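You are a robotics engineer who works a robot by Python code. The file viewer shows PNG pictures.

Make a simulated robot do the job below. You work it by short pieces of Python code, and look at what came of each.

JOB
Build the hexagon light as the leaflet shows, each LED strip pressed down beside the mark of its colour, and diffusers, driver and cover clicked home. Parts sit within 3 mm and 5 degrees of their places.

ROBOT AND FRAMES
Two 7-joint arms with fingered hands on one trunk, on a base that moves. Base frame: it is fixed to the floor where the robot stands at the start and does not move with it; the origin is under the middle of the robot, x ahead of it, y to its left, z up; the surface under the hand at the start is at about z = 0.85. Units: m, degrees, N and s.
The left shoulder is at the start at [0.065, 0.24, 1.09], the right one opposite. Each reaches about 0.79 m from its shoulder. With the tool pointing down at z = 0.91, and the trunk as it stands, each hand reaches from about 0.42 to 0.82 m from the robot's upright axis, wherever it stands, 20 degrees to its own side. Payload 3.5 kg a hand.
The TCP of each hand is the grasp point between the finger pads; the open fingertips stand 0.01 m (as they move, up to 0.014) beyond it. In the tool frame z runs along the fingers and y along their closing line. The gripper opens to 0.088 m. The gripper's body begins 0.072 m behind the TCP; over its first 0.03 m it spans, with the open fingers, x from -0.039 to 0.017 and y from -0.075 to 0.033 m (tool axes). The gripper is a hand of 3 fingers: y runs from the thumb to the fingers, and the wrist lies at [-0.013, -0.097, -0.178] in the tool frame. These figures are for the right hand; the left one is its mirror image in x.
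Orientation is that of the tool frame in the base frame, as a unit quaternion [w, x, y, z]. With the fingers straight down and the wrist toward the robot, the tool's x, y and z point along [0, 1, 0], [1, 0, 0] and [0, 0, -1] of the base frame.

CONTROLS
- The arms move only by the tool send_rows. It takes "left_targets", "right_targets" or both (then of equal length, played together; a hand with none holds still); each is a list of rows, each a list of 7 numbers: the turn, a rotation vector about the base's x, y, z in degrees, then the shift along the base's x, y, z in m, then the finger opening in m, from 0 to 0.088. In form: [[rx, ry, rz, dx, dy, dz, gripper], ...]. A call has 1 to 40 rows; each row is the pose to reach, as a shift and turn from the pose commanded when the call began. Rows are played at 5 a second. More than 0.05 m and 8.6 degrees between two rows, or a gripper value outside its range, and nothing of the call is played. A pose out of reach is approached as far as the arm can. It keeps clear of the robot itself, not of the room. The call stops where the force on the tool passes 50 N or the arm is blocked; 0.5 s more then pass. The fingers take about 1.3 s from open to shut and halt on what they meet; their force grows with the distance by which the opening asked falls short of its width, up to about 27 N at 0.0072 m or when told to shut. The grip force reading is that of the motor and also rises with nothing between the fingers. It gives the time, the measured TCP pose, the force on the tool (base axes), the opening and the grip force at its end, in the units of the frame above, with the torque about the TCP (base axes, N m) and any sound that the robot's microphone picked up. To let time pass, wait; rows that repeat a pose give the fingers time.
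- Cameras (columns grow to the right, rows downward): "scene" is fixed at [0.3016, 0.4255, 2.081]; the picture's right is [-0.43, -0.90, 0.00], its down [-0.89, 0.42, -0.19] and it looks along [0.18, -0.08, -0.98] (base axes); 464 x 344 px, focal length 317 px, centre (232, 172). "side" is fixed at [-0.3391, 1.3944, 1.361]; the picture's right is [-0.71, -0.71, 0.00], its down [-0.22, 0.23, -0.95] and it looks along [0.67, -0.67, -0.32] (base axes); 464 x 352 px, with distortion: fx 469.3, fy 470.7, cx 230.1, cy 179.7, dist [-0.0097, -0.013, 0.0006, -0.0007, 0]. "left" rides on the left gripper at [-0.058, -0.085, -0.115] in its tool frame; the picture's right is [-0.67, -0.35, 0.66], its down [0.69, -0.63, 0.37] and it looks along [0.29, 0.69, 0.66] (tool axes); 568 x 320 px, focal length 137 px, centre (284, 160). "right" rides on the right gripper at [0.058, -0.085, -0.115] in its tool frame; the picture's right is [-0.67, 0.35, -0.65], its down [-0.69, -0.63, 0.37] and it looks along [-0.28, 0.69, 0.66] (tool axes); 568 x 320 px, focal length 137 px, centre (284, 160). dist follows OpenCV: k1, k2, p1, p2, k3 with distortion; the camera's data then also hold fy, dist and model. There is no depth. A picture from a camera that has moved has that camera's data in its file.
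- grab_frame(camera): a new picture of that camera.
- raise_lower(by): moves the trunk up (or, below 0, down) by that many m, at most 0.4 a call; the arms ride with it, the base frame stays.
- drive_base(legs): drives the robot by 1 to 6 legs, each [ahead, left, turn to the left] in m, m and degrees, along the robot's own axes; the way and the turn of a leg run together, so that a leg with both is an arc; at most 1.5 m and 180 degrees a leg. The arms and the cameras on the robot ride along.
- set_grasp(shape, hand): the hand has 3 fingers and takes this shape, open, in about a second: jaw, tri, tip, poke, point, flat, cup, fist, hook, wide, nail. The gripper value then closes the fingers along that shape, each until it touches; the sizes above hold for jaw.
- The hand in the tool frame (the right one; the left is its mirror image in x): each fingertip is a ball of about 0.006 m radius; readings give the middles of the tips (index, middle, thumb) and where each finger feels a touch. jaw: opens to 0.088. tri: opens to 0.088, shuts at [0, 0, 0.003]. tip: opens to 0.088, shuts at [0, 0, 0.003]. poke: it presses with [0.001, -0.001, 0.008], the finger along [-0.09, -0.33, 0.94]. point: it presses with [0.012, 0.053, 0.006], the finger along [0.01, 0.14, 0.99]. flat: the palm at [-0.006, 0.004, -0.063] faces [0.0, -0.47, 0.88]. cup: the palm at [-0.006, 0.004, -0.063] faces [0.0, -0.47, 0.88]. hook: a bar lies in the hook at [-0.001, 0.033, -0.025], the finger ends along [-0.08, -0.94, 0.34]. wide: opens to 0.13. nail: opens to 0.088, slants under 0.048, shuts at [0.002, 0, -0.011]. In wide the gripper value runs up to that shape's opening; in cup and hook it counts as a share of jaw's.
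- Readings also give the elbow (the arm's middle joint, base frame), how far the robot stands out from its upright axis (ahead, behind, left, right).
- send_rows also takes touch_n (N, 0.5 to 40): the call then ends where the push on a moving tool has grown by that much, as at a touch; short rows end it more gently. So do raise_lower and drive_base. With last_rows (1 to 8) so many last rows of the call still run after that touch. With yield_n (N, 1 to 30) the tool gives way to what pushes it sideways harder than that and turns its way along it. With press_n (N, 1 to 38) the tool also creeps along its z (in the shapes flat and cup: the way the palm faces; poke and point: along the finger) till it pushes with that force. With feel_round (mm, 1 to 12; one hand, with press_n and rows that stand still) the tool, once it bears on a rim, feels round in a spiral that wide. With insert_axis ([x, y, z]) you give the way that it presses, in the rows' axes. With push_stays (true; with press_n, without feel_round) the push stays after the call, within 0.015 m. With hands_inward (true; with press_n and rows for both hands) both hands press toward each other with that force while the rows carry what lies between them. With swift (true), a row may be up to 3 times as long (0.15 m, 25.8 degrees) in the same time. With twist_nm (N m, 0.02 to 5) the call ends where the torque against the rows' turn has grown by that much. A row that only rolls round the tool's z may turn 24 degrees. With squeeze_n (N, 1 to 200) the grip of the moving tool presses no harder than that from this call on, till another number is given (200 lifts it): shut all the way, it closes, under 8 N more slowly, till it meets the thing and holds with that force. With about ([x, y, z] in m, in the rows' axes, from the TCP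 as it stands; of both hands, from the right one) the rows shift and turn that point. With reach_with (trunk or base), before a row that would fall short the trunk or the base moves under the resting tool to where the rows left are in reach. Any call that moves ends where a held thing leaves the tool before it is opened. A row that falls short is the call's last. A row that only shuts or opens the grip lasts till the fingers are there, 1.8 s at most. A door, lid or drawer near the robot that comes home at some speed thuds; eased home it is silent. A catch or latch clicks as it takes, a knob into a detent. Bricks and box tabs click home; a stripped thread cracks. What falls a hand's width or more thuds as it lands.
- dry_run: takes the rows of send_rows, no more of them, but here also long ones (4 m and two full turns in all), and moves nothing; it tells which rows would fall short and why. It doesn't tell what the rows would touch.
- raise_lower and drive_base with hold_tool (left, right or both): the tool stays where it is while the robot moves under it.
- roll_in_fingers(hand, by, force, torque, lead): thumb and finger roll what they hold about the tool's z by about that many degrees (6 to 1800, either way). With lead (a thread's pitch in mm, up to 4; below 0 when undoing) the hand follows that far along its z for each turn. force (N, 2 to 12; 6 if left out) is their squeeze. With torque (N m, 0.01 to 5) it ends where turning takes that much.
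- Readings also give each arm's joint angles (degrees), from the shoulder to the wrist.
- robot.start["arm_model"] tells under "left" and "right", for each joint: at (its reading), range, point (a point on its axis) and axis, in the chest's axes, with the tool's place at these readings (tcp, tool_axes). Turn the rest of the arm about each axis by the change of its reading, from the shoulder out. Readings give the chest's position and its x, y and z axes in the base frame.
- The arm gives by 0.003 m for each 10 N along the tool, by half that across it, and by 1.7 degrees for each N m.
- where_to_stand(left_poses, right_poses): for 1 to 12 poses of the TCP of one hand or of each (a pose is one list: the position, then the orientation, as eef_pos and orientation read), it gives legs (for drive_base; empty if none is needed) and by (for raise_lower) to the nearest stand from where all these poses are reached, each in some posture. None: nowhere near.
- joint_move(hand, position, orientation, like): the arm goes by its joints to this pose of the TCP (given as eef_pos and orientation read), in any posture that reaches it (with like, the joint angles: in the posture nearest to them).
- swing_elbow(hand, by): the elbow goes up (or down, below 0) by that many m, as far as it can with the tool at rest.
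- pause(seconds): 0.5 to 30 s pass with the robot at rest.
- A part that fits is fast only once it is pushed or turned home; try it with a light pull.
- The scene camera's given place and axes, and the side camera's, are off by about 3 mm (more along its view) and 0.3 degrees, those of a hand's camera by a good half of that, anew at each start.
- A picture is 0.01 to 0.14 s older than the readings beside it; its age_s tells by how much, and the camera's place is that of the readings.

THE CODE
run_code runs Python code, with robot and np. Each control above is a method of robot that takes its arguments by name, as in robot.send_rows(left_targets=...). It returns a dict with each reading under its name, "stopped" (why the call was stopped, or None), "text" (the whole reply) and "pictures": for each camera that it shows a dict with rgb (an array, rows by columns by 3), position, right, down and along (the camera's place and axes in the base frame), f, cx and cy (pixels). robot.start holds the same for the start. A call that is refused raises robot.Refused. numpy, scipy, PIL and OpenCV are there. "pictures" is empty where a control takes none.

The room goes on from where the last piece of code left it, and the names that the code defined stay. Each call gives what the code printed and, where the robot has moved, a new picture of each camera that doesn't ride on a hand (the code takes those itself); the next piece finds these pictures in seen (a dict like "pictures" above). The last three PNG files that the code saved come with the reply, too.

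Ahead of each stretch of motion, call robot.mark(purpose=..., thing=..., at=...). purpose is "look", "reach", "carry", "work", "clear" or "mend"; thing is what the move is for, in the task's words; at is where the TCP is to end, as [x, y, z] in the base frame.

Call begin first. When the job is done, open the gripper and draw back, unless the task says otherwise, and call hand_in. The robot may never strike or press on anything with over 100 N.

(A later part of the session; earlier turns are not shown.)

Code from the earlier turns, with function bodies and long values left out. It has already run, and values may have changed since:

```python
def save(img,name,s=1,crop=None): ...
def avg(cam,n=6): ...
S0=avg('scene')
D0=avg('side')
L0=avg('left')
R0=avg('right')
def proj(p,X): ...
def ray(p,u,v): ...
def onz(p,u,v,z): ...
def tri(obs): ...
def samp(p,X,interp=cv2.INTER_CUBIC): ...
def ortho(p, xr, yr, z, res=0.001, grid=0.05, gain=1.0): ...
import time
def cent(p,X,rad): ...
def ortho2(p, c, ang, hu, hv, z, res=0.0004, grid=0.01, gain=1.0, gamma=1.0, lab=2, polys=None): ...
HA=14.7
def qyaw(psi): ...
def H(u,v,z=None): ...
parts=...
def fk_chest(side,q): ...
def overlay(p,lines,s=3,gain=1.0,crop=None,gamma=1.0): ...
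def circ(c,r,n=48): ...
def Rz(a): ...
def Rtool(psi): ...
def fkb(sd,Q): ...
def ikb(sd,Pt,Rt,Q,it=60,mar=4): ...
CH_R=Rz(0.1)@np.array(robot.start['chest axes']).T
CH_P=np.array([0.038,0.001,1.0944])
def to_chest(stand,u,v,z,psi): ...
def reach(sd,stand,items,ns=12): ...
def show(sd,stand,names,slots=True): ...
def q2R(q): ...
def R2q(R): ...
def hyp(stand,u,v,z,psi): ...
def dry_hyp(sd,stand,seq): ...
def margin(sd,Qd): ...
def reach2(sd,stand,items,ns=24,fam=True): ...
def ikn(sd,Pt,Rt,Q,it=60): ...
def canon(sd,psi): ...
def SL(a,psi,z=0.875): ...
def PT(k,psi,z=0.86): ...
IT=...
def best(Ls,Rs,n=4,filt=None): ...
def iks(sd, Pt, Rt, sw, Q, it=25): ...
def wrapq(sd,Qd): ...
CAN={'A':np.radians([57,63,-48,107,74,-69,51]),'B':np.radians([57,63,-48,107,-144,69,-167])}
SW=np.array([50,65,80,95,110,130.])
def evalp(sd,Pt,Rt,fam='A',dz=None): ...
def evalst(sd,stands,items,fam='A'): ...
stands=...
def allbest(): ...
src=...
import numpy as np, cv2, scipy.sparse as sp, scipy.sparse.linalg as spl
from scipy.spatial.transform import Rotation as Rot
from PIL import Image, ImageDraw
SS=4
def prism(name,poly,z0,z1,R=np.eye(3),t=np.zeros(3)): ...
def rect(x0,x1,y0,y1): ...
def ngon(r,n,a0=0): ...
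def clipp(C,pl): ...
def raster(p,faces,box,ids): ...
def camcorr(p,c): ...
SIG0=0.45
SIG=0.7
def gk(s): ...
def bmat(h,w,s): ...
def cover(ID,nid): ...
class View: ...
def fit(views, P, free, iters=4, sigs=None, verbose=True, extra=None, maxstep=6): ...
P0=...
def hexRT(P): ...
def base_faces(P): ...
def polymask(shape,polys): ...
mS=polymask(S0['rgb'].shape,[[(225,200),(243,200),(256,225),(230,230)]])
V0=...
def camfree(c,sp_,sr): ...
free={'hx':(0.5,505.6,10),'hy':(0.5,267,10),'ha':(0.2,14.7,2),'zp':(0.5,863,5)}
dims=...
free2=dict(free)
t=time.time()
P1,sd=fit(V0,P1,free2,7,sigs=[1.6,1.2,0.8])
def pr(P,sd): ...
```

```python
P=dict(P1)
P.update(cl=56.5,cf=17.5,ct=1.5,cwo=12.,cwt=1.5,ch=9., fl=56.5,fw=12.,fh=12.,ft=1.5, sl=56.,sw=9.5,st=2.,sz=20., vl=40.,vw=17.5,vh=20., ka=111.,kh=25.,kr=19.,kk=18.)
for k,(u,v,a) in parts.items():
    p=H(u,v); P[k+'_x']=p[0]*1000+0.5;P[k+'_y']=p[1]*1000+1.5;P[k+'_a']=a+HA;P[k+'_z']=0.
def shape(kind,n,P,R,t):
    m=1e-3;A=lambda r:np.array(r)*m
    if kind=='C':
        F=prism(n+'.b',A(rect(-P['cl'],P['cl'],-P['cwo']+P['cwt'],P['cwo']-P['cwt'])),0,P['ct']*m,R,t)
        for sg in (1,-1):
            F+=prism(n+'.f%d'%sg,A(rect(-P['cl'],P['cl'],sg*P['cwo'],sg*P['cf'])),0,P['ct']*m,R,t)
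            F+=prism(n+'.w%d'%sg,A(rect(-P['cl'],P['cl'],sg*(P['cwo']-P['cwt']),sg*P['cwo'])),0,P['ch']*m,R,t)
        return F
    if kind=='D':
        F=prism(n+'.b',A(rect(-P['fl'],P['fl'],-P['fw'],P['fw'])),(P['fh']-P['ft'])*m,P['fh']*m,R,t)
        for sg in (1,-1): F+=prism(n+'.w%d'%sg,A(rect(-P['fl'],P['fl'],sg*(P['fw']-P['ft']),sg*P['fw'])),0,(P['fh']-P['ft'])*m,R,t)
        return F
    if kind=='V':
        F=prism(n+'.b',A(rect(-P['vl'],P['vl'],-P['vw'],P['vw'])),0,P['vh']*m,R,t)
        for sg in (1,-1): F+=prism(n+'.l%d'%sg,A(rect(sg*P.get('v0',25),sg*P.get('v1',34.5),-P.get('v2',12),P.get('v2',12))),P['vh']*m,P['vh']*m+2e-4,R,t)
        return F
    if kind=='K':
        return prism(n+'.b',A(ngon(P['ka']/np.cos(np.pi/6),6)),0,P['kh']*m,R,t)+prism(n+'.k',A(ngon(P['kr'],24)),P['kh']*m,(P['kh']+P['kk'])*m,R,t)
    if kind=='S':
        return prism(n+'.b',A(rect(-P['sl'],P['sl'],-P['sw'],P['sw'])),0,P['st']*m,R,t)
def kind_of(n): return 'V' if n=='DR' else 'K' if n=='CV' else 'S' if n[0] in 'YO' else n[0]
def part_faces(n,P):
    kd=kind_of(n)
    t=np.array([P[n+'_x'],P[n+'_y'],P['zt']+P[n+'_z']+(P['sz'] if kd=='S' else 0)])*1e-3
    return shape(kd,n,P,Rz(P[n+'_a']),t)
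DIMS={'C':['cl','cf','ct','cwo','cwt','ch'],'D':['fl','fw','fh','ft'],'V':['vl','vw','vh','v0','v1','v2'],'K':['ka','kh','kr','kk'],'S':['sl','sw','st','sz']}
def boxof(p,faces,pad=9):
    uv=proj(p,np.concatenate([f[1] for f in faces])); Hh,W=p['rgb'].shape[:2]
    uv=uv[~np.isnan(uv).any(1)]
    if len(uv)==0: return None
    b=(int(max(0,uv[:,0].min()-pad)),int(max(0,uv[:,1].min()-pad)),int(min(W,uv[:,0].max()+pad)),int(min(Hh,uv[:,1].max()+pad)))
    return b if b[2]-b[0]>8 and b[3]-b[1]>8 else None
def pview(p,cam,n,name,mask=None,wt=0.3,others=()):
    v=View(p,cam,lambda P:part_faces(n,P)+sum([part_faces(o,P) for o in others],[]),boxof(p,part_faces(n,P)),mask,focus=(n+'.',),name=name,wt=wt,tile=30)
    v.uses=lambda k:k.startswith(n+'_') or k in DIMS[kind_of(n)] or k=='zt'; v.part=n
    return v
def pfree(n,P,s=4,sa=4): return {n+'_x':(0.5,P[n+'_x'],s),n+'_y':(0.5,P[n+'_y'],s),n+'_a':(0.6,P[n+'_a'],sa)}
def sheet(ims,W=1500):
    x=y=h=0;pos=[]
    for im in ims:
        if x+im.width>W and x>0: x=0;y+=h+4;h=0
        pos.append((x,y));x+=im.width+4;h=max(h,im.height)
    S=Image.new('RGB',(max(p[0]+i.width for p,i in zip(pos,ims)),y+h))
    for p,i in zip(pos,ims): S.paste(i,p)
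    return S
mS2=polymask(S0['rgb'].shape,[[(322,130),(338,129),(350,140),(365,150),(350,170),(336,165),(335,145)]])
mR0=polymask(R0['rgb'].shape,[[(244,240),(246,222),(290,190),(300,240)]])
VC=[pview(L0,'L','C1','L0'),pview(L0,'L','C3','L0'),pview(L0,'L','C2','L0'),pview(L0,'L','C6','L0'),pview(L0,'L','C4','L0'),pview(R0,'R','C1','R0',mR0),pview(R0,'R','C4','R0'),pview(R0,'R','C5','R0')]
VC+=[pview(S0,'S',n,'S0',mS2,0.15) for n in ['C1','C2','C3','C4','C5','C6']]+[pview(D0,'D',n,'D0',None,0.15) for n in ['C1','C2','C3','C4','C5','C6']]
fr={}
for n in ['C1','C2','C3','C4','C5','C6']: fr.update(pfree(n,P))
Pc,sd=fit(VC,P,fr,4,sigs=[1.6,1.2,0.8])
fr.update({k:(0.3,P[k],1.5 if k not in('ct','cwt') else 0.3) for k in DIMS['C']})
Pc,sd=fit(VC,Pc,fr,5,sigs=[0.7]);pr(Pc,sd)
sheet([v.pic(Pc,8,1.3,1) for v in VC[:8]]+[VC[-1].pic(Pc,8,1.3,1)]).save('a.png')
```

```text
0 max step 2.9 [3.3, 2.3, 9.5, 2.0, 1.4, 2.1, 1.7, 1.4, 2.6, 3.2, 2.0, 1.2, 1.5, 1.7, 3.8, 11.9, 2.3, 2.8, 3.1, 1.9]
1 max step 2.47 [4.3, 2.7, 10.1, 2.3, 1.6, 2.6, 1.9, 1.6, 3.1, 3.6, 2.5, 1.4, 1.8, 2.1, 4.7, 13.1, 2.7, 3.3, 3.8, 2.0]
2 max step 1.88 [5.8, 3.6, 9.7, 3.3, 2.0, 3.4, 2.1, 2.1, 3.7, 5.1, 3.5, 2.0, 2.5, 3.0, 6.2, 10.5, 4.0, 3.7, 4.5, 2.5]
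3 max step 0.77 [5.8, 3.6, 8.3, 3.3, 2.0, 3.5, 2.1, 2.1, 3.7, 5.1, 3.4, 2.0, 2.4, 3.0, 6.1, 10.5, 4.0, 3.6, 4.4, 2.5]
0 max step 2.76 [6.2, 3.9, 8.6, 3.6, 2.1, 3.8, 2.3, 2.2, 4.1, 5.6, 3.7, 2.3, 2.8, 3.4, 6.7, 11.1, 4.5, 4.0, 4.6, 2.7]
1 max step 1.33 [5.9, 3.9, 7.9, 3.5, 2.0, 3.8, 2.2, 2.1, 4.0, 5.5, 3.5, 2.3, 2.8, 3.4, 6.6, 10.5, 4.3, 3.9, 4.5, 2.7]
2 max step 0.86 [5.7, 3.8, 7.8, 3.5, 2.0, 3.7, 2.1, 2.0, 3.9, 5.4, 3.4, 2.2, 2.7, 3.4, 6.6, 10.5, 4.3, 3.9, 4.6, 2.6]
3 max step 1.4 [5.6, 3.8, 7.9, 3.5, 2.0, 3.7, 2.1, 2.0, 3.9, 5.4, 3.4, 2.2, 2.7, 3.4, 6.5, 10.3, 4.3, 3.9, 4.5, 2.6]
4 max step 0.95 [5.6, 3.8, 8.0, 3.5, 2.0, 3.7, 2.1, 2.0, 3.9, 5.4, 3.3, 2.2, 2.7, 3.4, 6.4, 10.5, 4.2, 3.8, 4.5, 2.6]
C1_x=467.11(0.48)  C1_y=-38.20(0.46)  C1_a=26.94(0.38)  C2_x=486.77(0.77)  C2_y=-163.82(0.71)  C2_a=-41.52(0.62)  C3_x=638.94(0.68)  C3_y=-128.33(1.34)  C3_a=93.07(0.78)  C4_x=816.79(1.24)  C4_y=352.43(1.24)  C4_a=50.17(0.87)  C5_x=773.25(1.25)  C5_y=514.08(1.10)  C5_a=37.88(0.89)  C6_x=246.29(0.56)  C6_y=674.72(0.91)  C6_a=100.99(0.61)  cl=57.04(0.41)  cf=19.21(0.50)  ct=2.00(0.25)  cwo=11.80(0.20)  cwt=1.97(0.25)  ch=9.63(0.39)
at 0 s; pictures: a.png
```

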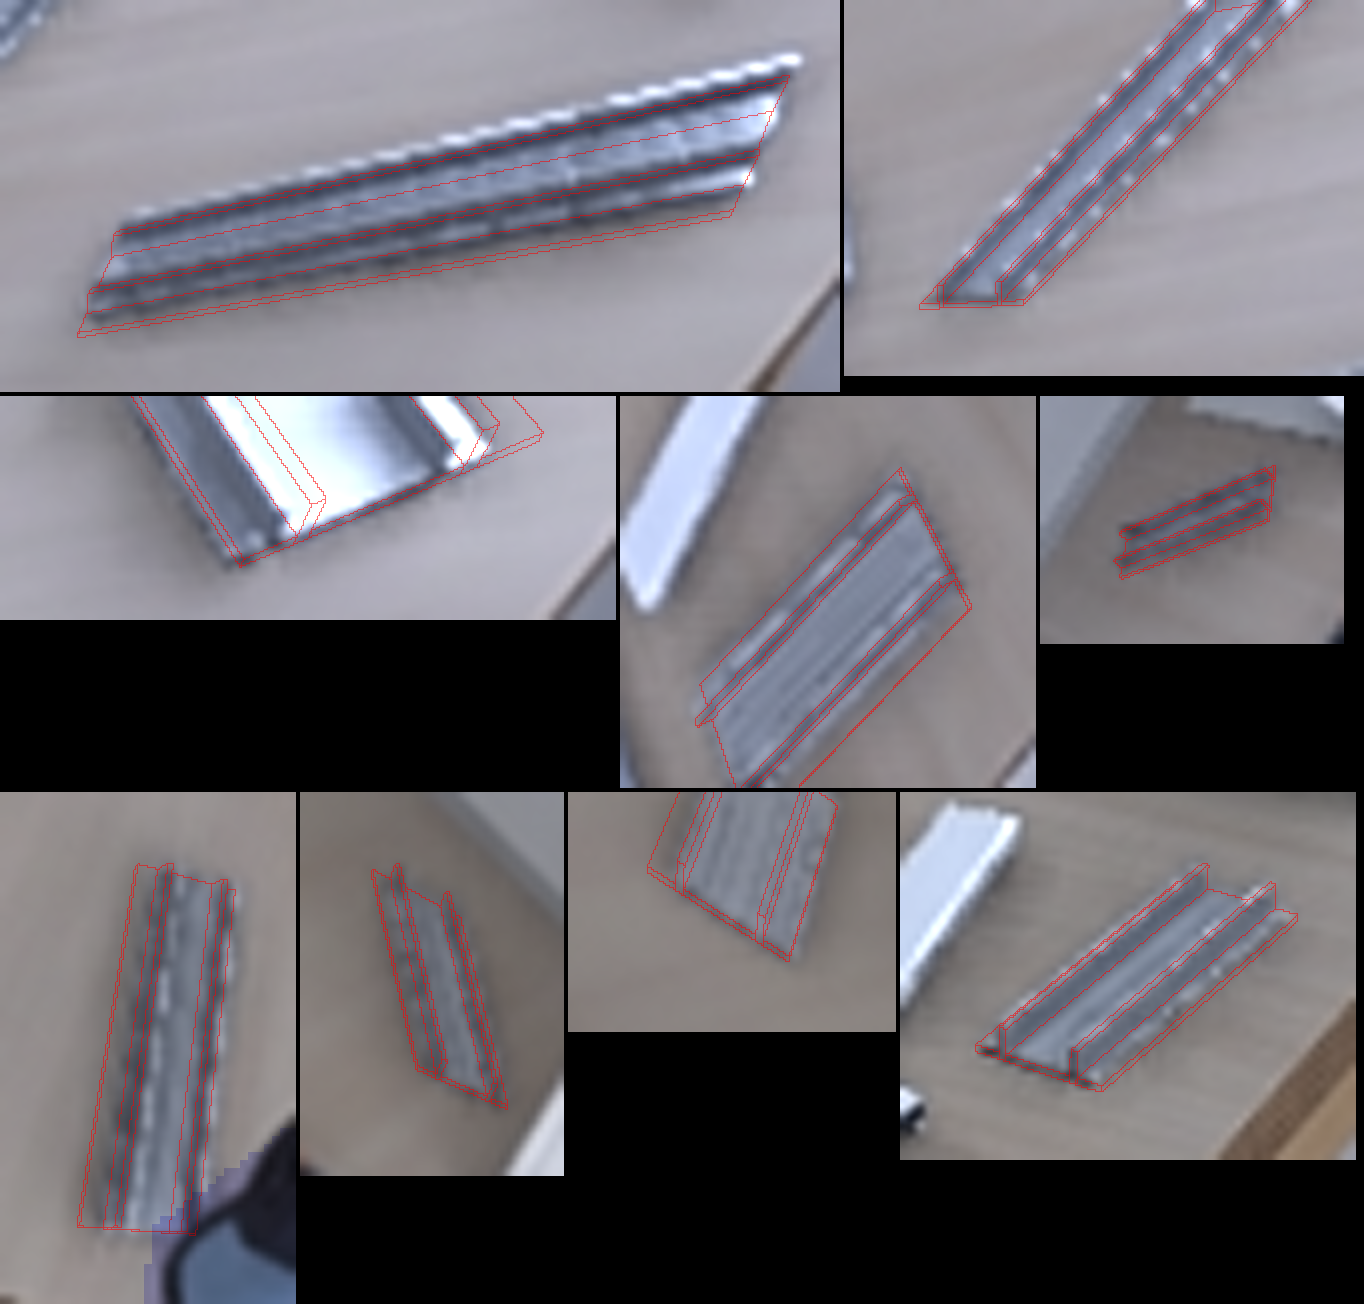

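```python
for n in ['C1','C2','C3','C4','C5','C6']:
    for s in ('_x','_y','_a'): P[n+s]=Pc[n+s]
P.update(cl=56.8,cf=17.5,ct=1.8,cwo=12.,cwt=1.6,ch=9.5)
HC=np.array([P['hx'],P['hy']])*1e-3; HA=P['ha']
ST={}
def upd(r,quiet=False):
    for k,v in r.items():
        if k not in('pictures','text'): ST[k]=v
    LOG.append({k:v for k,v in r.items() if k!='pictures'})
    if r.get('stopped'): print('STOPPED:',r['stopped'])
    return r
LOG=[]; upd(robot.start)
IM={}
def snap(cam,name,n=3):
    fr=[robot.grab_frame(camera=cam)['pictures'][cam] for i in range(n)]
    p=dict(fr[-1]); p['rgb']=np.mean([f['rgb'].astype(np.float32) for f in fr],0); p['st']=dict(ST); p['cam']=cam; IM[name]=p; return p
for n,p,c in (('L0',L0,'left'),('R0',R0,'right'),('S0',S0,'scene'),('D0',D0,'side')): p['st']=dict(ST);p['cam']=c;IM[n]=p
robot.mark(purpose='reach',thing='channel',at=[0.817,0.352,0.86])
r=upd(robot.raise_lower(by=0.10)); print(r['text'])
snap('left','L1');snap('right','R1')
print(IM['L1']['position'],IM['L1']['age_s'])
```

```text
time_s: 1.8
left_eef_pos: [0.3292, 0.3853, 1.2357]
left_orientation: [0.0, 0.708, 0.706, 0.001]
left_wrist_force: [0.4, 0.5, 0.4]
left_torque: [-0.01, 0.02, -0.01]
left_width: 0.0877
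left_finger_force: 0.1
left_shape: jaw
left_fingertips: [[-0.0047, 0.0494, 0.0013], [0.0096, 0.0501, 0.0026], [0.0003, -0.0505, 0.0003]]
left_joint angles: [-19.6, 96.6, 67.8, 121.9, 136.2, -111.3, 70.7]
left_elbow: [0.0371, 0.5381, 1.2559]
right_eef_pos: [0.4065, 0.0118, 1.1775]
right_orientation: [-0.002, 0.707, 0.708, -0.002]
right_wrist_force: [-0.8, -0.4, -0.3]
right_torque: [0.01, 0.01, 0.05]
right_width: 0.0876
right_finger_force: 0.0
right_shape: jaw
right_fingertips: [[0.0053, 0.0491, 0.0016], [-0.0096, 0.0501, 0.0032], [-0.0003, -0.0501, 0.0007]]
right_joint angles: [131.3, 44.6, -89.5, 114.9, -118.8, 92.7, -108.6]
right_elbow: [0.2839, -0.2836, 1.4147]
trunk travel left (down, up): [-0.275, 0.18]
robot x, y, heading: [-0.0045, 0.001, -0.1]
stands out: [0.471, 0.23, 0.608, 0.343]
chest position: [-0.0001, 0.0015, 1.1972]
chest axes: [[0.9958, -0.0002, -0.0912], [0.0, 1.0, -0.0016], [0.0912, 0.0016, 0.9958]]
[0.2427 0.3295 1.3507] 0.103
at 2 s; pictures: scene, side
```

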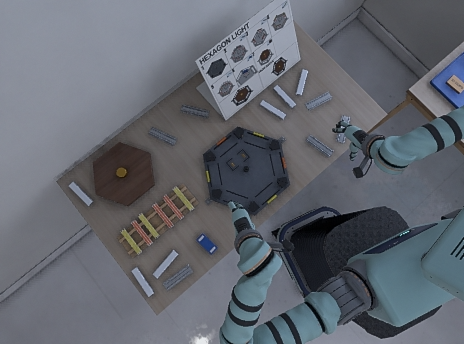

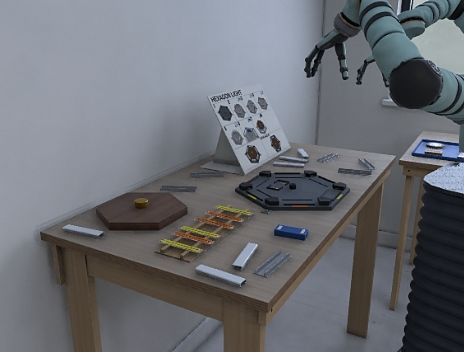

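```python
def chest_of(dz):
    return Rot.from_euler('y',max(0,11.97-67.4*dz),degrees=True).as_matrix(), np.array([0.038-0.337*min(dz,0.178),0.0007,1.0944+1.028*dz])
def to_chest(stand,u,v,z,psi):
    su,sv,sh,dz=stand; Rc,pc=chest_of(dz)
    Rr=Rz(sh); p=Rr.T@np.array([u-su,v-sv,z])-pc
    return Rc.T@p, Rc.T@Rr.T@Rtool(psi)
def evalst(sd,stands,items,fam='A'):
    global CH_R,CH_P
    mg=np.zeros((len(stands),len(items)));Q=np.zeros((len(stands),len(items),7));sw=mg.copy()
    for dz in set(s[3] for s in stands):
        CH_R,CH_P=chest_of(dz); ii=[i for i,s in enumerate(stands) if s[3]==dz]
        Pt=[];Rt=[]
        for i in ii:
            for it in items:
                p,R=to_chest(stands[i],*it);Pt.append(p);Rt.append(R)
        a,b,c=evalp(sd,np.array(Pt),np.array(Rt),fam)
        mg[ii]=a.reshape(len(ii),-1);Q[ii]=b.reshape(len(ii),-1,7);sw[ii]=c.reshape(len(ii),-1)
    return mg,Q,sw
stands=[(u,v,h,dz) for u in (-0.45,-0.48,-0.52) for v in np.round(np.arange(-0.05,0.46,0.05),3) for h in (10,0,-10,-20,-30,-40,-50) for dz in (-0.06,0,0.05,0.10)]
t=time.time()
MG={sd:evalst(sd,stands,list(IT[sd].values()))[0] for sd in IT}
print(time.time()-t)
allbest()
f=lambda s:s[3]==0.10
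print('--- dz .10')
best(['C4','C5','s0','s300'],[],filt=f)
best(['C4','C5','s0','s60'],[],filt=f)
best(['C4','C5','Y1','Y3','s0','s60','s120','s180','s240','s300'],[],filt=f)
best(['C6','Y1','Y3','s0','s60','s120','s180','s240','s300','D4','D5','DR','sD'],['C1','C2','C3','D1','D2','D3','s60','s240','s0'],filt=f)
best(['D6b','s60b'],[],filt=f);best(['D6','s60'],[],filt=f)
```

```text
36.69171667098999
['C6', 's180'] ['C1', 'C2', 'C3', 's0', 's60', 's240']
    [-0.52, -0.05, 10.0, 0.1] [67 44 43 41 64 45 38 45]
    [-0.52, 0.0, 10.0, 0.1] [54 42 37 50 73 54 50 42]
    [-0.52, 0.05, 0.0, 0.1] [35 38 34 62 67 44 41 56]
    [-0.52, 0.05, 10.0, 0.1] [44 33 33 51 72 61 58 43]
['C6', 's120'] ['C1', 'C2', 'C3', 's180', 's60', 's240']
    [-0.52, 0.05, 0.0, 0.1] [35 58 34 62 67 33 41 56]
    [-0.52, 0.0, 10.0, 0.1] [54 65 37 50 73 30 50 42]
    [-0.48, 0.0, 0.0, 0.1] [38 43 38 49 70 29 39 42]
    [-0.52, 0.0, 0.0, 0.1] [47 56 39 58 74 40 28 56]
['C4', 'C5', 's0', 's300'] []
    [-0.45, 0.1, -40.0, 0.05] [39 40 36 49]
    [-0.45, 0.1, -50.0, 0.1] [39 36 43 49]
    [-0.45, 0.05, -30.0, 0.0] [42 38 36 42]
    [-0.45, 0.05, -20.0, -0.06] [35 36 39 48]
['Y1', 'Y3', 's0', 's60', 's120', 's180', 's240', 's300'] []
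    [-0.45, 0.1, 0.0, 0.1] [55 28 28 36 41 20 21 21]
    [-0.52, 0.15, -20.0, 0.1] [56 36 37 37 42 19 34 27]
    [-0.52, 0.1, 0.0, -0.06] [26 18 40 29 32 18 30 34]
    [-0.48, 0.05, 10.0, -0.06] [24 17 37 20 28 17 27 31]
['C4', 'C5', 'Y1', 'Y3', 's0', 's60', 's120', 's180', 's240', 's300'] []
    [-0.48, 0.15, -50.0, 0.1] [ 3 18 47 32 50 46  1 17 64 68]
    [-0.45, 0.2, -50.0, 0.1] [19 37 43 33 41 52  0 22 69 74]
    [-0.45, 0.35, -50.0, -0.06] [25 55 22 15 31 36  0  9 58 67]
    [-0.48, 0.1, -50.0, 0.1] [20 15 44 28 51 41 -1  5 52 57]
['D6', 's300'] []
    [-0.45, 0.45, -50.0, -0.06] [34 26]
    [-0.45, 0.4, -50.0, -0.06] [26 51]
    [-0.45, 0.4, -40.0, -0.06] [25 27]
    [-0.45, 0.4, -50.0, 0.0] [18 40]
['D6', 's60'] []
    [-0.45, 0.45, -50.0, -0.06] [34 39]
    [-0.45, 0.45, -40.0, -0.06] [32 45]
    [-0.45, 0.45, -50.0, 0.0] [28 50]
    [-0.45, 0.4, -50.0, -0.06] [26 38]
['D6b', 's60b'] []
    [-0.45, 0.25, -50.0, 0.0] [30 24]
    [-0.45, 0.3, -50.0, 0.05] [24 30]
    [-0.45, 0.25, -40.0, 0.0] [23 24]
    [-0.45, 0.3, -50.0, 0.0] [21 22]
['D4', 'D5', 'DR', 'sD', 's120', 's180'] ['D1', 'D2', 'D3', 's60', 's240', 's0']
    [-0.45, 0.05, 10.0, 0.1] [40 30 48 31 49 30 33 19 43 65 22 66]
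    [-0.48, 0.05, 10.0, 0.05] [35 22 43 33 47 25 32 20 43 68 18 69]
    [-0.48, 0.0, 10.0, 0.05] [45 18 41 42 43 25 34 34 55 61 17 62]
    [-0.48, 0.1, 10.0, 0.0] [16 14 28 29 43 18 19 17 37 56 14 54]
['Y1', 'Y3', 's0', 's60', 's120', 's180', 's240', 's300', 'D4', 'D5', 'DR', 'sD'] ['D1', 'D2', 'D3', 's60', 's240', 's0']
    [-0.48, 0.1, 10.0, 0.0] [45 25 20 25 43 18 13 11 16 14 28 29 19 17 37 56 14 54]
    [-0.45, 0.1, 10.0, 0.05] [50 26 18 29 43 17 11 10 19 21 30 26 27 21 39 56 13 53]
    [-0.45, 0.1, 10.0, 0.0] [40 27 24 32 33 12 17 18  8 13 18 30 17 23 47 46  5 43]
    [-0.48, 0.05, 0.0, 0.0] [35 24 48 32 21  5 38 42 19  8 22 48 27 15 44 59 18 64]
['DR', 'sD', 'CV', 'sC'] []
    [-0.52, 0.05, -40.0, 0.1] [32 44 28 26]
    [-0.48, 0.05, -20.0, 0.1] [30 50 26 35]
    [-0.45, 0.0, -10.0, 0.05] [26 42 34 27]
    [-0.48, 0.0, -10.0, 0.0] [26 43 28 27]
['D4', 'D5', 'DR', 'sD', 's120', 's180', 'CV', 'sC'] ['D1', 'D2', 'D3', 's60', 's240', 's0']
    [-0.48, 0.05, 0.0, 0.0] [19  8 22 48 21  5  7 36 27 15 44 59 18 64]
    [-0.45, 0.1, 0.0, 0.0] [ 2 10  7 40 18  2 38 31 22 19 41 61 12 58]
    [-0.45, 0.15, 10.0, 0.0] [ 2 17 16 20 42 17  1 23 14 13 29 40 13 40]
    [-0.48, 0.1, 0.0, -0.06] [ 4  1  8 44 19 10 33 34 12 15 39 64 14 60]
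--- dz .10
['C4', 'C5', 's0', 's300'] []
    [-0.45, 0.1, -50.0, 0.1] [39 36 43 49]
    [-0.45, 0.05, -50.0, 0.1] [43 32 35 39]
    [-0.45, 0.15, -50.0, 0.1] [32 37 42 61]
    [-0.45, 0.0, -50.0, 0.1] [45 24 29 31]
['C4', 'C5', 's0', 's60'] []
    [-0.45, 0.1, -50.0, 0.1] [39 36 43 43]
    [-0.45, 0.05, -50.0, 0.1] [43 32 35 39]
    [-0.45, 0.15, -50.0, 0.1] [32 37 42 48]
    [-0.45, 0.0, -50.0, 0.1] [45 24 29 34]
['C4', 'C5', 'Y1', 'Y3', 's0', 's60', 's120', 's180', 's240', 's300'] []
    [-0.48, 0.15, -50.0, 0.1] [ 3 18 47 32 50 46  1 17 64 68]
    [-0.45, 0.2, -50.0, 0.1] [19 37 43 33 41 52  0 22 69 74]
    [-0.48, 0.1, -50.0, 0.1] [20 15 44 28 51 41 -1  5 52 57]
    [-0.45, 0.1, -40.0, 0.1] [20 25 51 30 48 45 -2 14 59 62]
['C6', 'Y1', 'Y3', 's0', 's60', 's120', 's180', 's240', 's300', 'D4', 'D5', 'DR', 'sD'] ['C1', 'C2', 'C3', 'D1', 'D2', 'D3', 's60', 's240', 's0']
    [-0.45, 0.1, 10.0, 0.1] [ 19  44 -21   7 -18  54  22   0 -23  32  32  44  21  29  44  60  22 -23
  25  69  25  66]
    [-0.45, 0.05, 0.0, 0.1] [ 22  51  -1  38  42  36  18  32  33  31  26  37  43  34  53  70   0 -27
  30  51  33  56]
    [-0.45, 0.05, 10.0, 0.1] [ 28  42 -37  22  14  49  30  17  15  40  30  48  31  34  42  60  33  19
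  43  65  22  66]
    [-0.45, 0.0, -10.0, 0.1] [ -5  46 -21  59  40  21   7  51  57  36  21  36  52  39  50  72 -35 -40
  25  26  46  32]
['D6b', 's60b'] []
    [-0.45, 0.35, -50.0, 0.1] [-18  24]
    [-0.45, 0.3, -50.0, 0.1] [-19  23]
    [-0.45, 0.4, -50.0, 0.1] [-19  16]
    [-0.45, 0.45, -50.0, 0.1] [-24 -18]
['D6', 's60'] []
    [-0.45, 0.45, -50.0, 0.1] [-31  47]
    [-0.45, 0.45, -40.0, 0.1] [-36  24]
    [-0.45, 0.4, -40.0, 0.1] [-40  44]
    [-0.48, 0.45, -50.0, 0.1] [-44  37]
at 2 s; pictures: none, as the robot has not moved
```

```python
def toH(p):
    d=Rz(HA).T@np.array([p[0]-HC[0],p[1]-HC[1],0]); return d[:2]
def stand_now():
    x,y,h=ST['robot x, y, heading']; u,v=toH([x,y]); return (u,v,h-HA,-ST['trunk travel left (down, up)'][0]-0.175)
def leg_to(u,v,h):
    x,y,h0=ST['robot x, y, heading']; tgt=H(u,v); d=(Rz(h0).T@np.array([tgt[0]-x,tgt[1]-y,0]))[:2]
    th=np.radians(h+HA-h0)
    V=np.array([[np.sin(th),-(1-np.cos(th))],[1-np.cos(th),np.sin(th)]])/th if abs(th)>1e-4 else np.eye(2)
    a=np.linalg.solve(V,d); return [float(a[0]),float(a[1]),float(np.degrees(th))]
print(stand_now()); lg=leg_to(-0.52,0.02,5);print(lg)
robot.mark(purpose='reach',thing='channel',at=[0.467,-0.038,0.86])
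r=upd(robot.drive_base(legs=[lg])); print(r['text']); print(stand_now())
snap('left','L2');snap('right','R2');snap('scene','S2');snap('side','D2')
save(np.clip(IM['L2']['rgb']*1.3,0,255),'a.png',2.5);save(np.clip(IM['R2']['rgb']*1.3,0,255),'b.png',2.5)
```

```text
(np.float64(-0.5625042517244916), np.float64(-0.12634417899702385), np.float64(-15.106291567529535), 0.10000000000000003)
[0.02960074766650059, 0.15028912219175924, 20.10629156752954]
time_s: 3.9
left_eef_pos: [0.1757, 0.6293, 1.2359]
left_orientation: [0.001, 0.573, 0.819, 0.0]
left_wrist_force: [0.9, -0.2, 0.5]
left_torque: [0.03, -0.02, -0.02]
left_width: 0.0877
left_finger_force: 0.0
left_shape: jaw
left_fingertips: [[-0.0047, 0.0494, 0.0013], [0.0096, 0.0501, 0.0026], [0.0003, -0.0505, 0.0003]]
left_joint angles: [-19.6, 96.6, 68.1, 122.0, 136.3, -111.5, 70.9]
left_elbow: [-0.1499, 0.6667, 1.2556]
right_eef_pos: [0.3786, 0.3024, 1.178]
right_orientation: [-0.001, 0.572, 0.82, -0.001]
right_wrist_force: [0.1, -1.3, 1.0]
right_torque: [0.02, 0.01, 0.02]
right_width: 0.0876
right_finger_force: 0.0
right_shape: jaw
right_fingertips: [[0.0053, 0.0491, 0.0016], [-0.0096, 0.0501, 0.0032], [-0.0003, -0.0501, 0.0007]]
right_joint angles: [131.4, 44.8, -89.4, 115.1, -118.8, 92.8, -108.5]
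right_elbow: [0.3648, -0.018, 1.4169]
trunk travel left (down, up): [-0.273, 0.182]
robot x, y, heading: [0.0006, 0.153, 20.0]
stands out: [0.469, 0.258, 0.609, 0.342]
chest position: [0.0, 0.1542, 1.1977]
chest axes: [[0.9349, 0.3431, -0.0905], [-0.3448, 0.9387, -0.0027], [0.0841, 0.0337, 0.9959]]
(np.float64(-0.5182215581928437), np.float64(0.01915170772690431), np.float64(4.993708432470465), 0.09800000000000003)
at 4 s; pictures: scene, side, a.png, b.png
```

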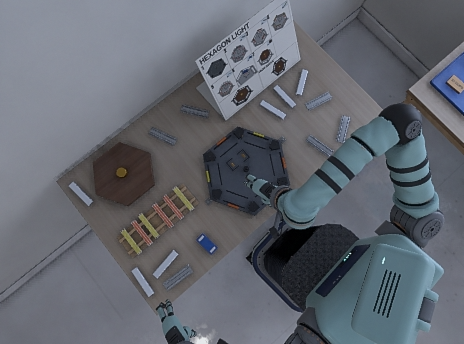

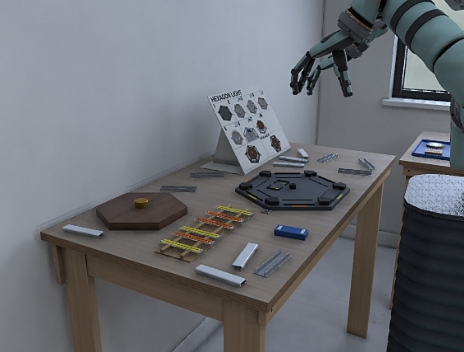

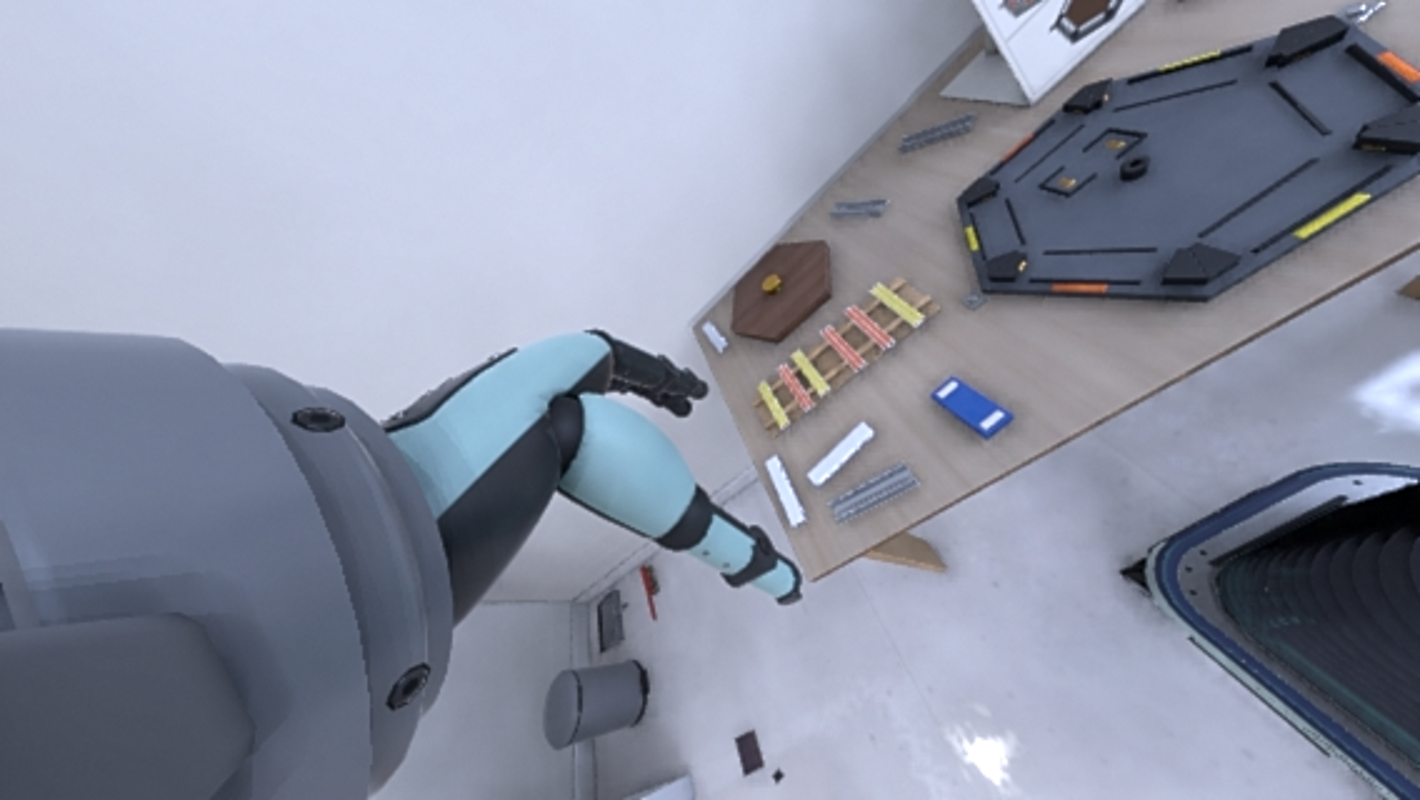

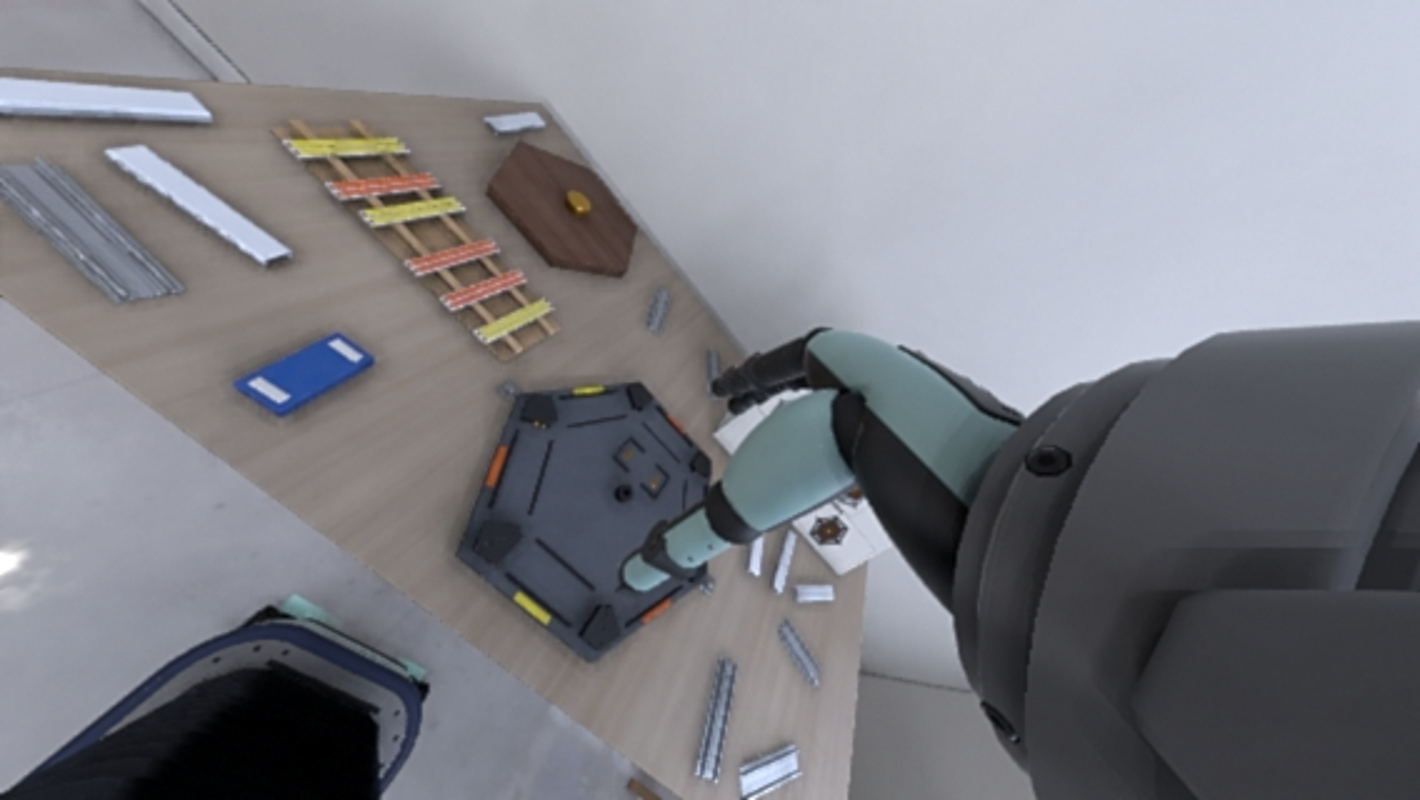

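```python
def chest_now():
    return np.array(ST['chest axes']).T,np.array(ST['chest position'])
def ik_now(sd,pos,psi,fam='A'):
    global CH_R,CH_P
    Rc,pc=chest_now(); CH_R,CH_P=chest_of(stand_now()[3])
    mg,Q,sw=evalp(sd,(Rc.T@(np.array(pos)-pc))[None],(Rc.T@Rtool(psi))[None],fam)
    return mg[0],Q[0],sw[0]
tgt=H(-0.02,-0.38,1.06); psi=HA-12
for nm,it in (('pre',(tgt,psi)),('C3',([0.639,-0.128,0.86],3)),('s0',(H(0.1245,0,0.875),HA)),('C2',([0.487,-0.164,0.86],49)),('s180',(H(-0.1245,0,0.875),HA)),('C1',([0.467,-0.038,0.86],117)),('s240',(H(-0.062,-0.108,0.875),HA+60))):
    for fam in 'AB':
        mg,Q,sw=ik_now('right',*it,fam); print(nm,fam,round(mg),np.round(Q),sw)
mg,Q,sw=ik_now('right',tgt,psi)
robot.mark(purpose='reach',thing='channel',at=[0.639,-0.128,0.86])
try:
    r=upd(robot.joint_move(hand='right',position=[float(x) for x in tgt],orientation=qyaw(psi),like=[float(x) for x in Q])); print(r['text'])
    snap('right','R3');save(np.clip(IM['R3']['rgb']*1.3,0,255),'b.png',2.5)
except robot.Refused as e: print('refused',e)
```

```text
pre A 47 [ 18.  86.  -2. 113.  91. -89.  73.] 80.0
pre B 33 [  98.  106.  -99.  116. -125.   60. -139.] 110.0
C3 A 75 [ 20.  68. -23.  90.  62. -61.  57.] 80.0
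C3 B 23 [  44.   83.  -65.   91. -141.   42. -129.] 110.0
s0 A 48 [ 86.  28. -95.  63.  71. -60.  95.] 110.0
s0 B 32 [  95.   25. -115.   63. -125.   48. -107.] 130.0
C2 A 56 [-10.  42.  26. 106.  96. -90. -12.] 50.0
C2 B 44 [  5. 103. -44. 107. -42.  15. 114.] 130.0
s180 A 33 [  40.   27.  -57.  122.   55. -131.  124.] 50.0
s180 B 20 [  40.   27.  -57.  122.  140.  131. -152.] 50.0
C1 A 36 [  13.   46.    1.   97.  128. -123.  -38.] 50.0
C1 B 70 [ 28.  77. -42.  97. -86.  77.  71.] 95.0
s240 A 50 [ 25.  41. -23. 111.  82. -85.  10.] 50.0
s240 B 26 [  95.   64. -121.  112. -136.   12. -137.] 130.0
time_s: 8.1
left_eef_pos: [0.1786, 0.6262, 1.2371]
left_orientation: [0.0, 0.573, 0.819, 0.0]
left_wrist_force: [0.3, -1.0, 0.1]
left_torque: [-0.01, 0.02, 0.0]
left_width: 0.0877
left_finger_force: 0.1
left_shape: jaw
left_fingertips: [[-0.0047, 0.0494, 0.0013], [0.0096, 0.0501, 0.0026], [0.0003, -0.0505, 0.0003]]
left_joint angles: [-19.5, 96.7, 68.5, 121.5, 136.8, -112.0, 70.9]
left_elbow: [-0.1521, 0.6688, 1.2541]
right_eef_pos: [0.5855, -0.1029, 1.0591]
right_orientation: [0.001, 0.688, 0.726, -0.001]
right_wrist_force: [0.3, 0.0, 0.0]
right_torque: [0.01, -0.01, -0.02]
right_width: 0.088
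right_finger_force: 0.1
right_shape: jaw
right_fingertips: [[0.0053, 0.0491, 0.0016], [-0.0096, 0.0501, 0.0032], [-0.0003, -0.0501, 0.0007]]
right_joint angles: [17.9, 89.4, -2.8, 113.7, 91.3, -86.7, 73.9]
right_elbow: [0.2812, -0.3199, 1.1938]
trunk travel left (down, up): [-0.273, 0.182]
robot x, y, heading: [0.0007, 0.1528, 20.0]
stands out: [0.52, 0.258, 0.606, 0.601]
chest position: [0.0028, 0.1512, 1.1938]
chest axes: [[0.9347, 0.3431, -0.0928], [-0.3446, 0.9388, 0.0001], [0.0871, 0.0319, 0.9957]]
at 8 s; pictures: scene, side, b.png
```

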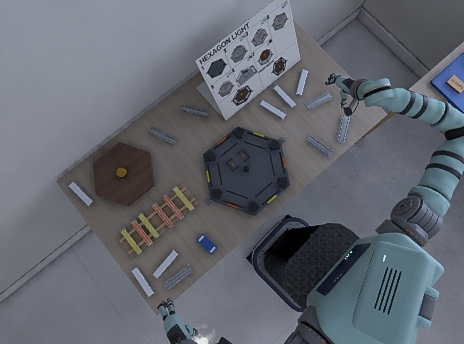

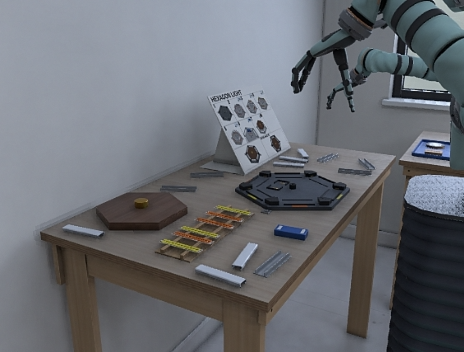

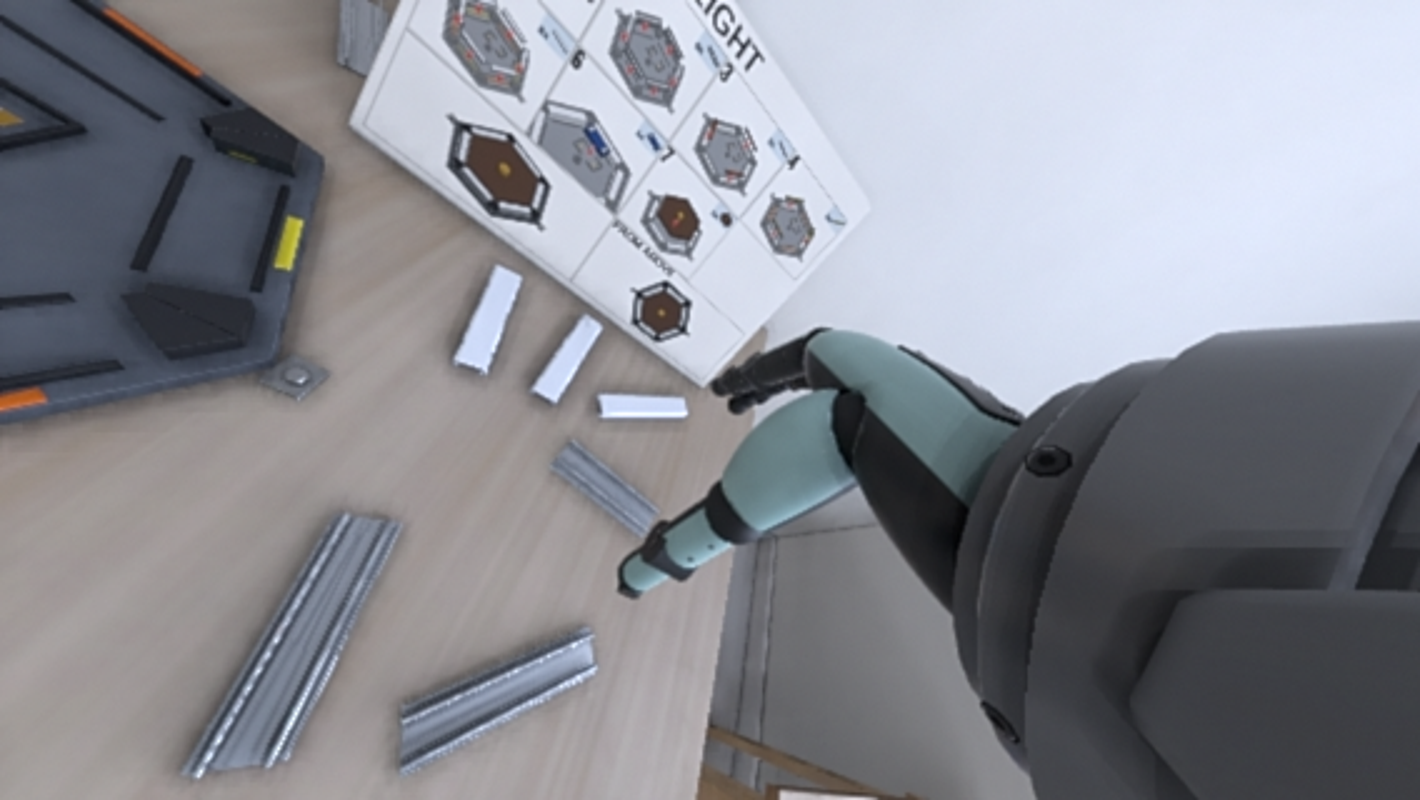

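```python
def leaf(p,corners,size=(1400,900),gain=1.3):
    src_=np.float32(corners)-0.5; dst=np.float32([[0,0],[size[0],0],[size[0],size[1]],[0,size[1]]])
    Hm=cv2.getPerspectiveTransform(src_,dst)
    return Image.fromarray(np.clip(cv2.warpPerspective(p['rgb'].astype(np.float32),Hm,size,flags=cv2.INTER_LANCZOS4)*gain,0,255).astype(np.uint8))
# leaflet corners by triangulation
BL=tri([(S0,677/3,360/3),(L0,793/2.5,273/2.5),(R0,561/2.5,203/2.5)]);BR=tri([(S0,901/3,177/3),(L0,945/2.5,46/2.5),(IM['R3'],703/2.5,388/2.5)])
TL=tri([(S0,586/3,184/3),(L0,641/2.5,152/2.5),(D0,207.3,96.5)]);print(BL,BR,TL)
TR=TL[0]+BR[0]-BL[0]; LEAF=np.array([TL[0],TR,BR[0],BL[0]]); print([np.round(np.r_[toH(c),c[2]],3) for c in LEAF])
leaf(IM['R3'],proj(IM['R3'],LEAF)).save('a.png')
# hand masks (left camera picture; right is the mirror image)
def handmask(cam,st,extra=3):
    sd=cam; sg=1 if sd=='left' else -1
    body=np.array([(0,128),(76,132),(150,163),(175,148),(205,135),(240,128),(250,135),(250,158),(268,172),(282,192),(262,214),(224,200),(205,228),(184,252),(178,295),(150,320),(0,320)],float)
    if sg<0: body[:,0]=568-body[:,0]
    m=polymask((320,568),[body]).astype(np.uint8)
    cp={'position':np.array([-0.058*sg,-0.085,-0.115]),'right':np.array([-0.67,-0.35*sg,0.655*sg]),'down':np.array([0.686*sg,-0.63,0.365]),'along':np.array([0.285*sg,0.694,0.661]),'f':136.9,'cx':284,'cy':160}
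    tips=np.array(st[sd+'_fingertips'])
    def caps(a,b,ra,rb):
        for f in np.linspace(0,1,14):
            X=a*(1-f)+b*f; uv=proj(cp,X); r=(ra*(1-f)+rb*f)*136.9/((X-cp['position'])@cp['along'])
            cv2.circle(m,(int(uv[0]),int(uv[1])),int(r*1.15+extra),1,-1)
    for i in (0,1): 
        mid=np.array([tips[i][0],0.012+0.6*tips[i][1]+0.012,-0.035]); caps(tips[i],mid,0.007,0.009); caps(mid,np.array([tips[i][0],0.035,-0.065]),0.009,0.011)
    mid=np.array([0,0.5*tips[2][1]-0.018,-0.04]); caps(tips[2],mid,0.007,0.011); caps(mid,np.array([0.0,-0.025,-0.08]),0.011,0.016)
    return m>0
ims=[]
for n in ('L2','R2'):
    p=IM[n]; m=handmask(p['cam'],p['st']); im=p['rgb'].copy(); im[m]*=[1,0.6,0.6]; ims.append(Image.fromarray(im.astype(np.uint8)).crop((140,100,430,280)).resize((725,450)))
sheet(ims).save('b.png')
```

```text
(array([0.72701492, 0.25260945, 0.85810085]), [array([-0.02, -0.07]), array([-0.16, -0.25]), array([-0.34,  0.25])]) (array([ 0.8390123 , -0.1493973 ,  0.85607365]), [array([ 0.03, -0.12]), array([-0.43, -0.22]), array([-0.41,  0.46])]) (array([0.86940261, 0.29162575, 1.115328  ]), [array([ 0.08, -0.7 ]), array([-0.47,  0.62]), array([0.64, 0.32])])
[array([ 0.357, -0.072,  1.115]), array([ 0.361, -0.489,  1.113]), array([ 0.213, -0.49 ,  0.856]), array([ 0.209, -0.073,  0.858])]
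at 8 s; pictures: a.png, b.png
```

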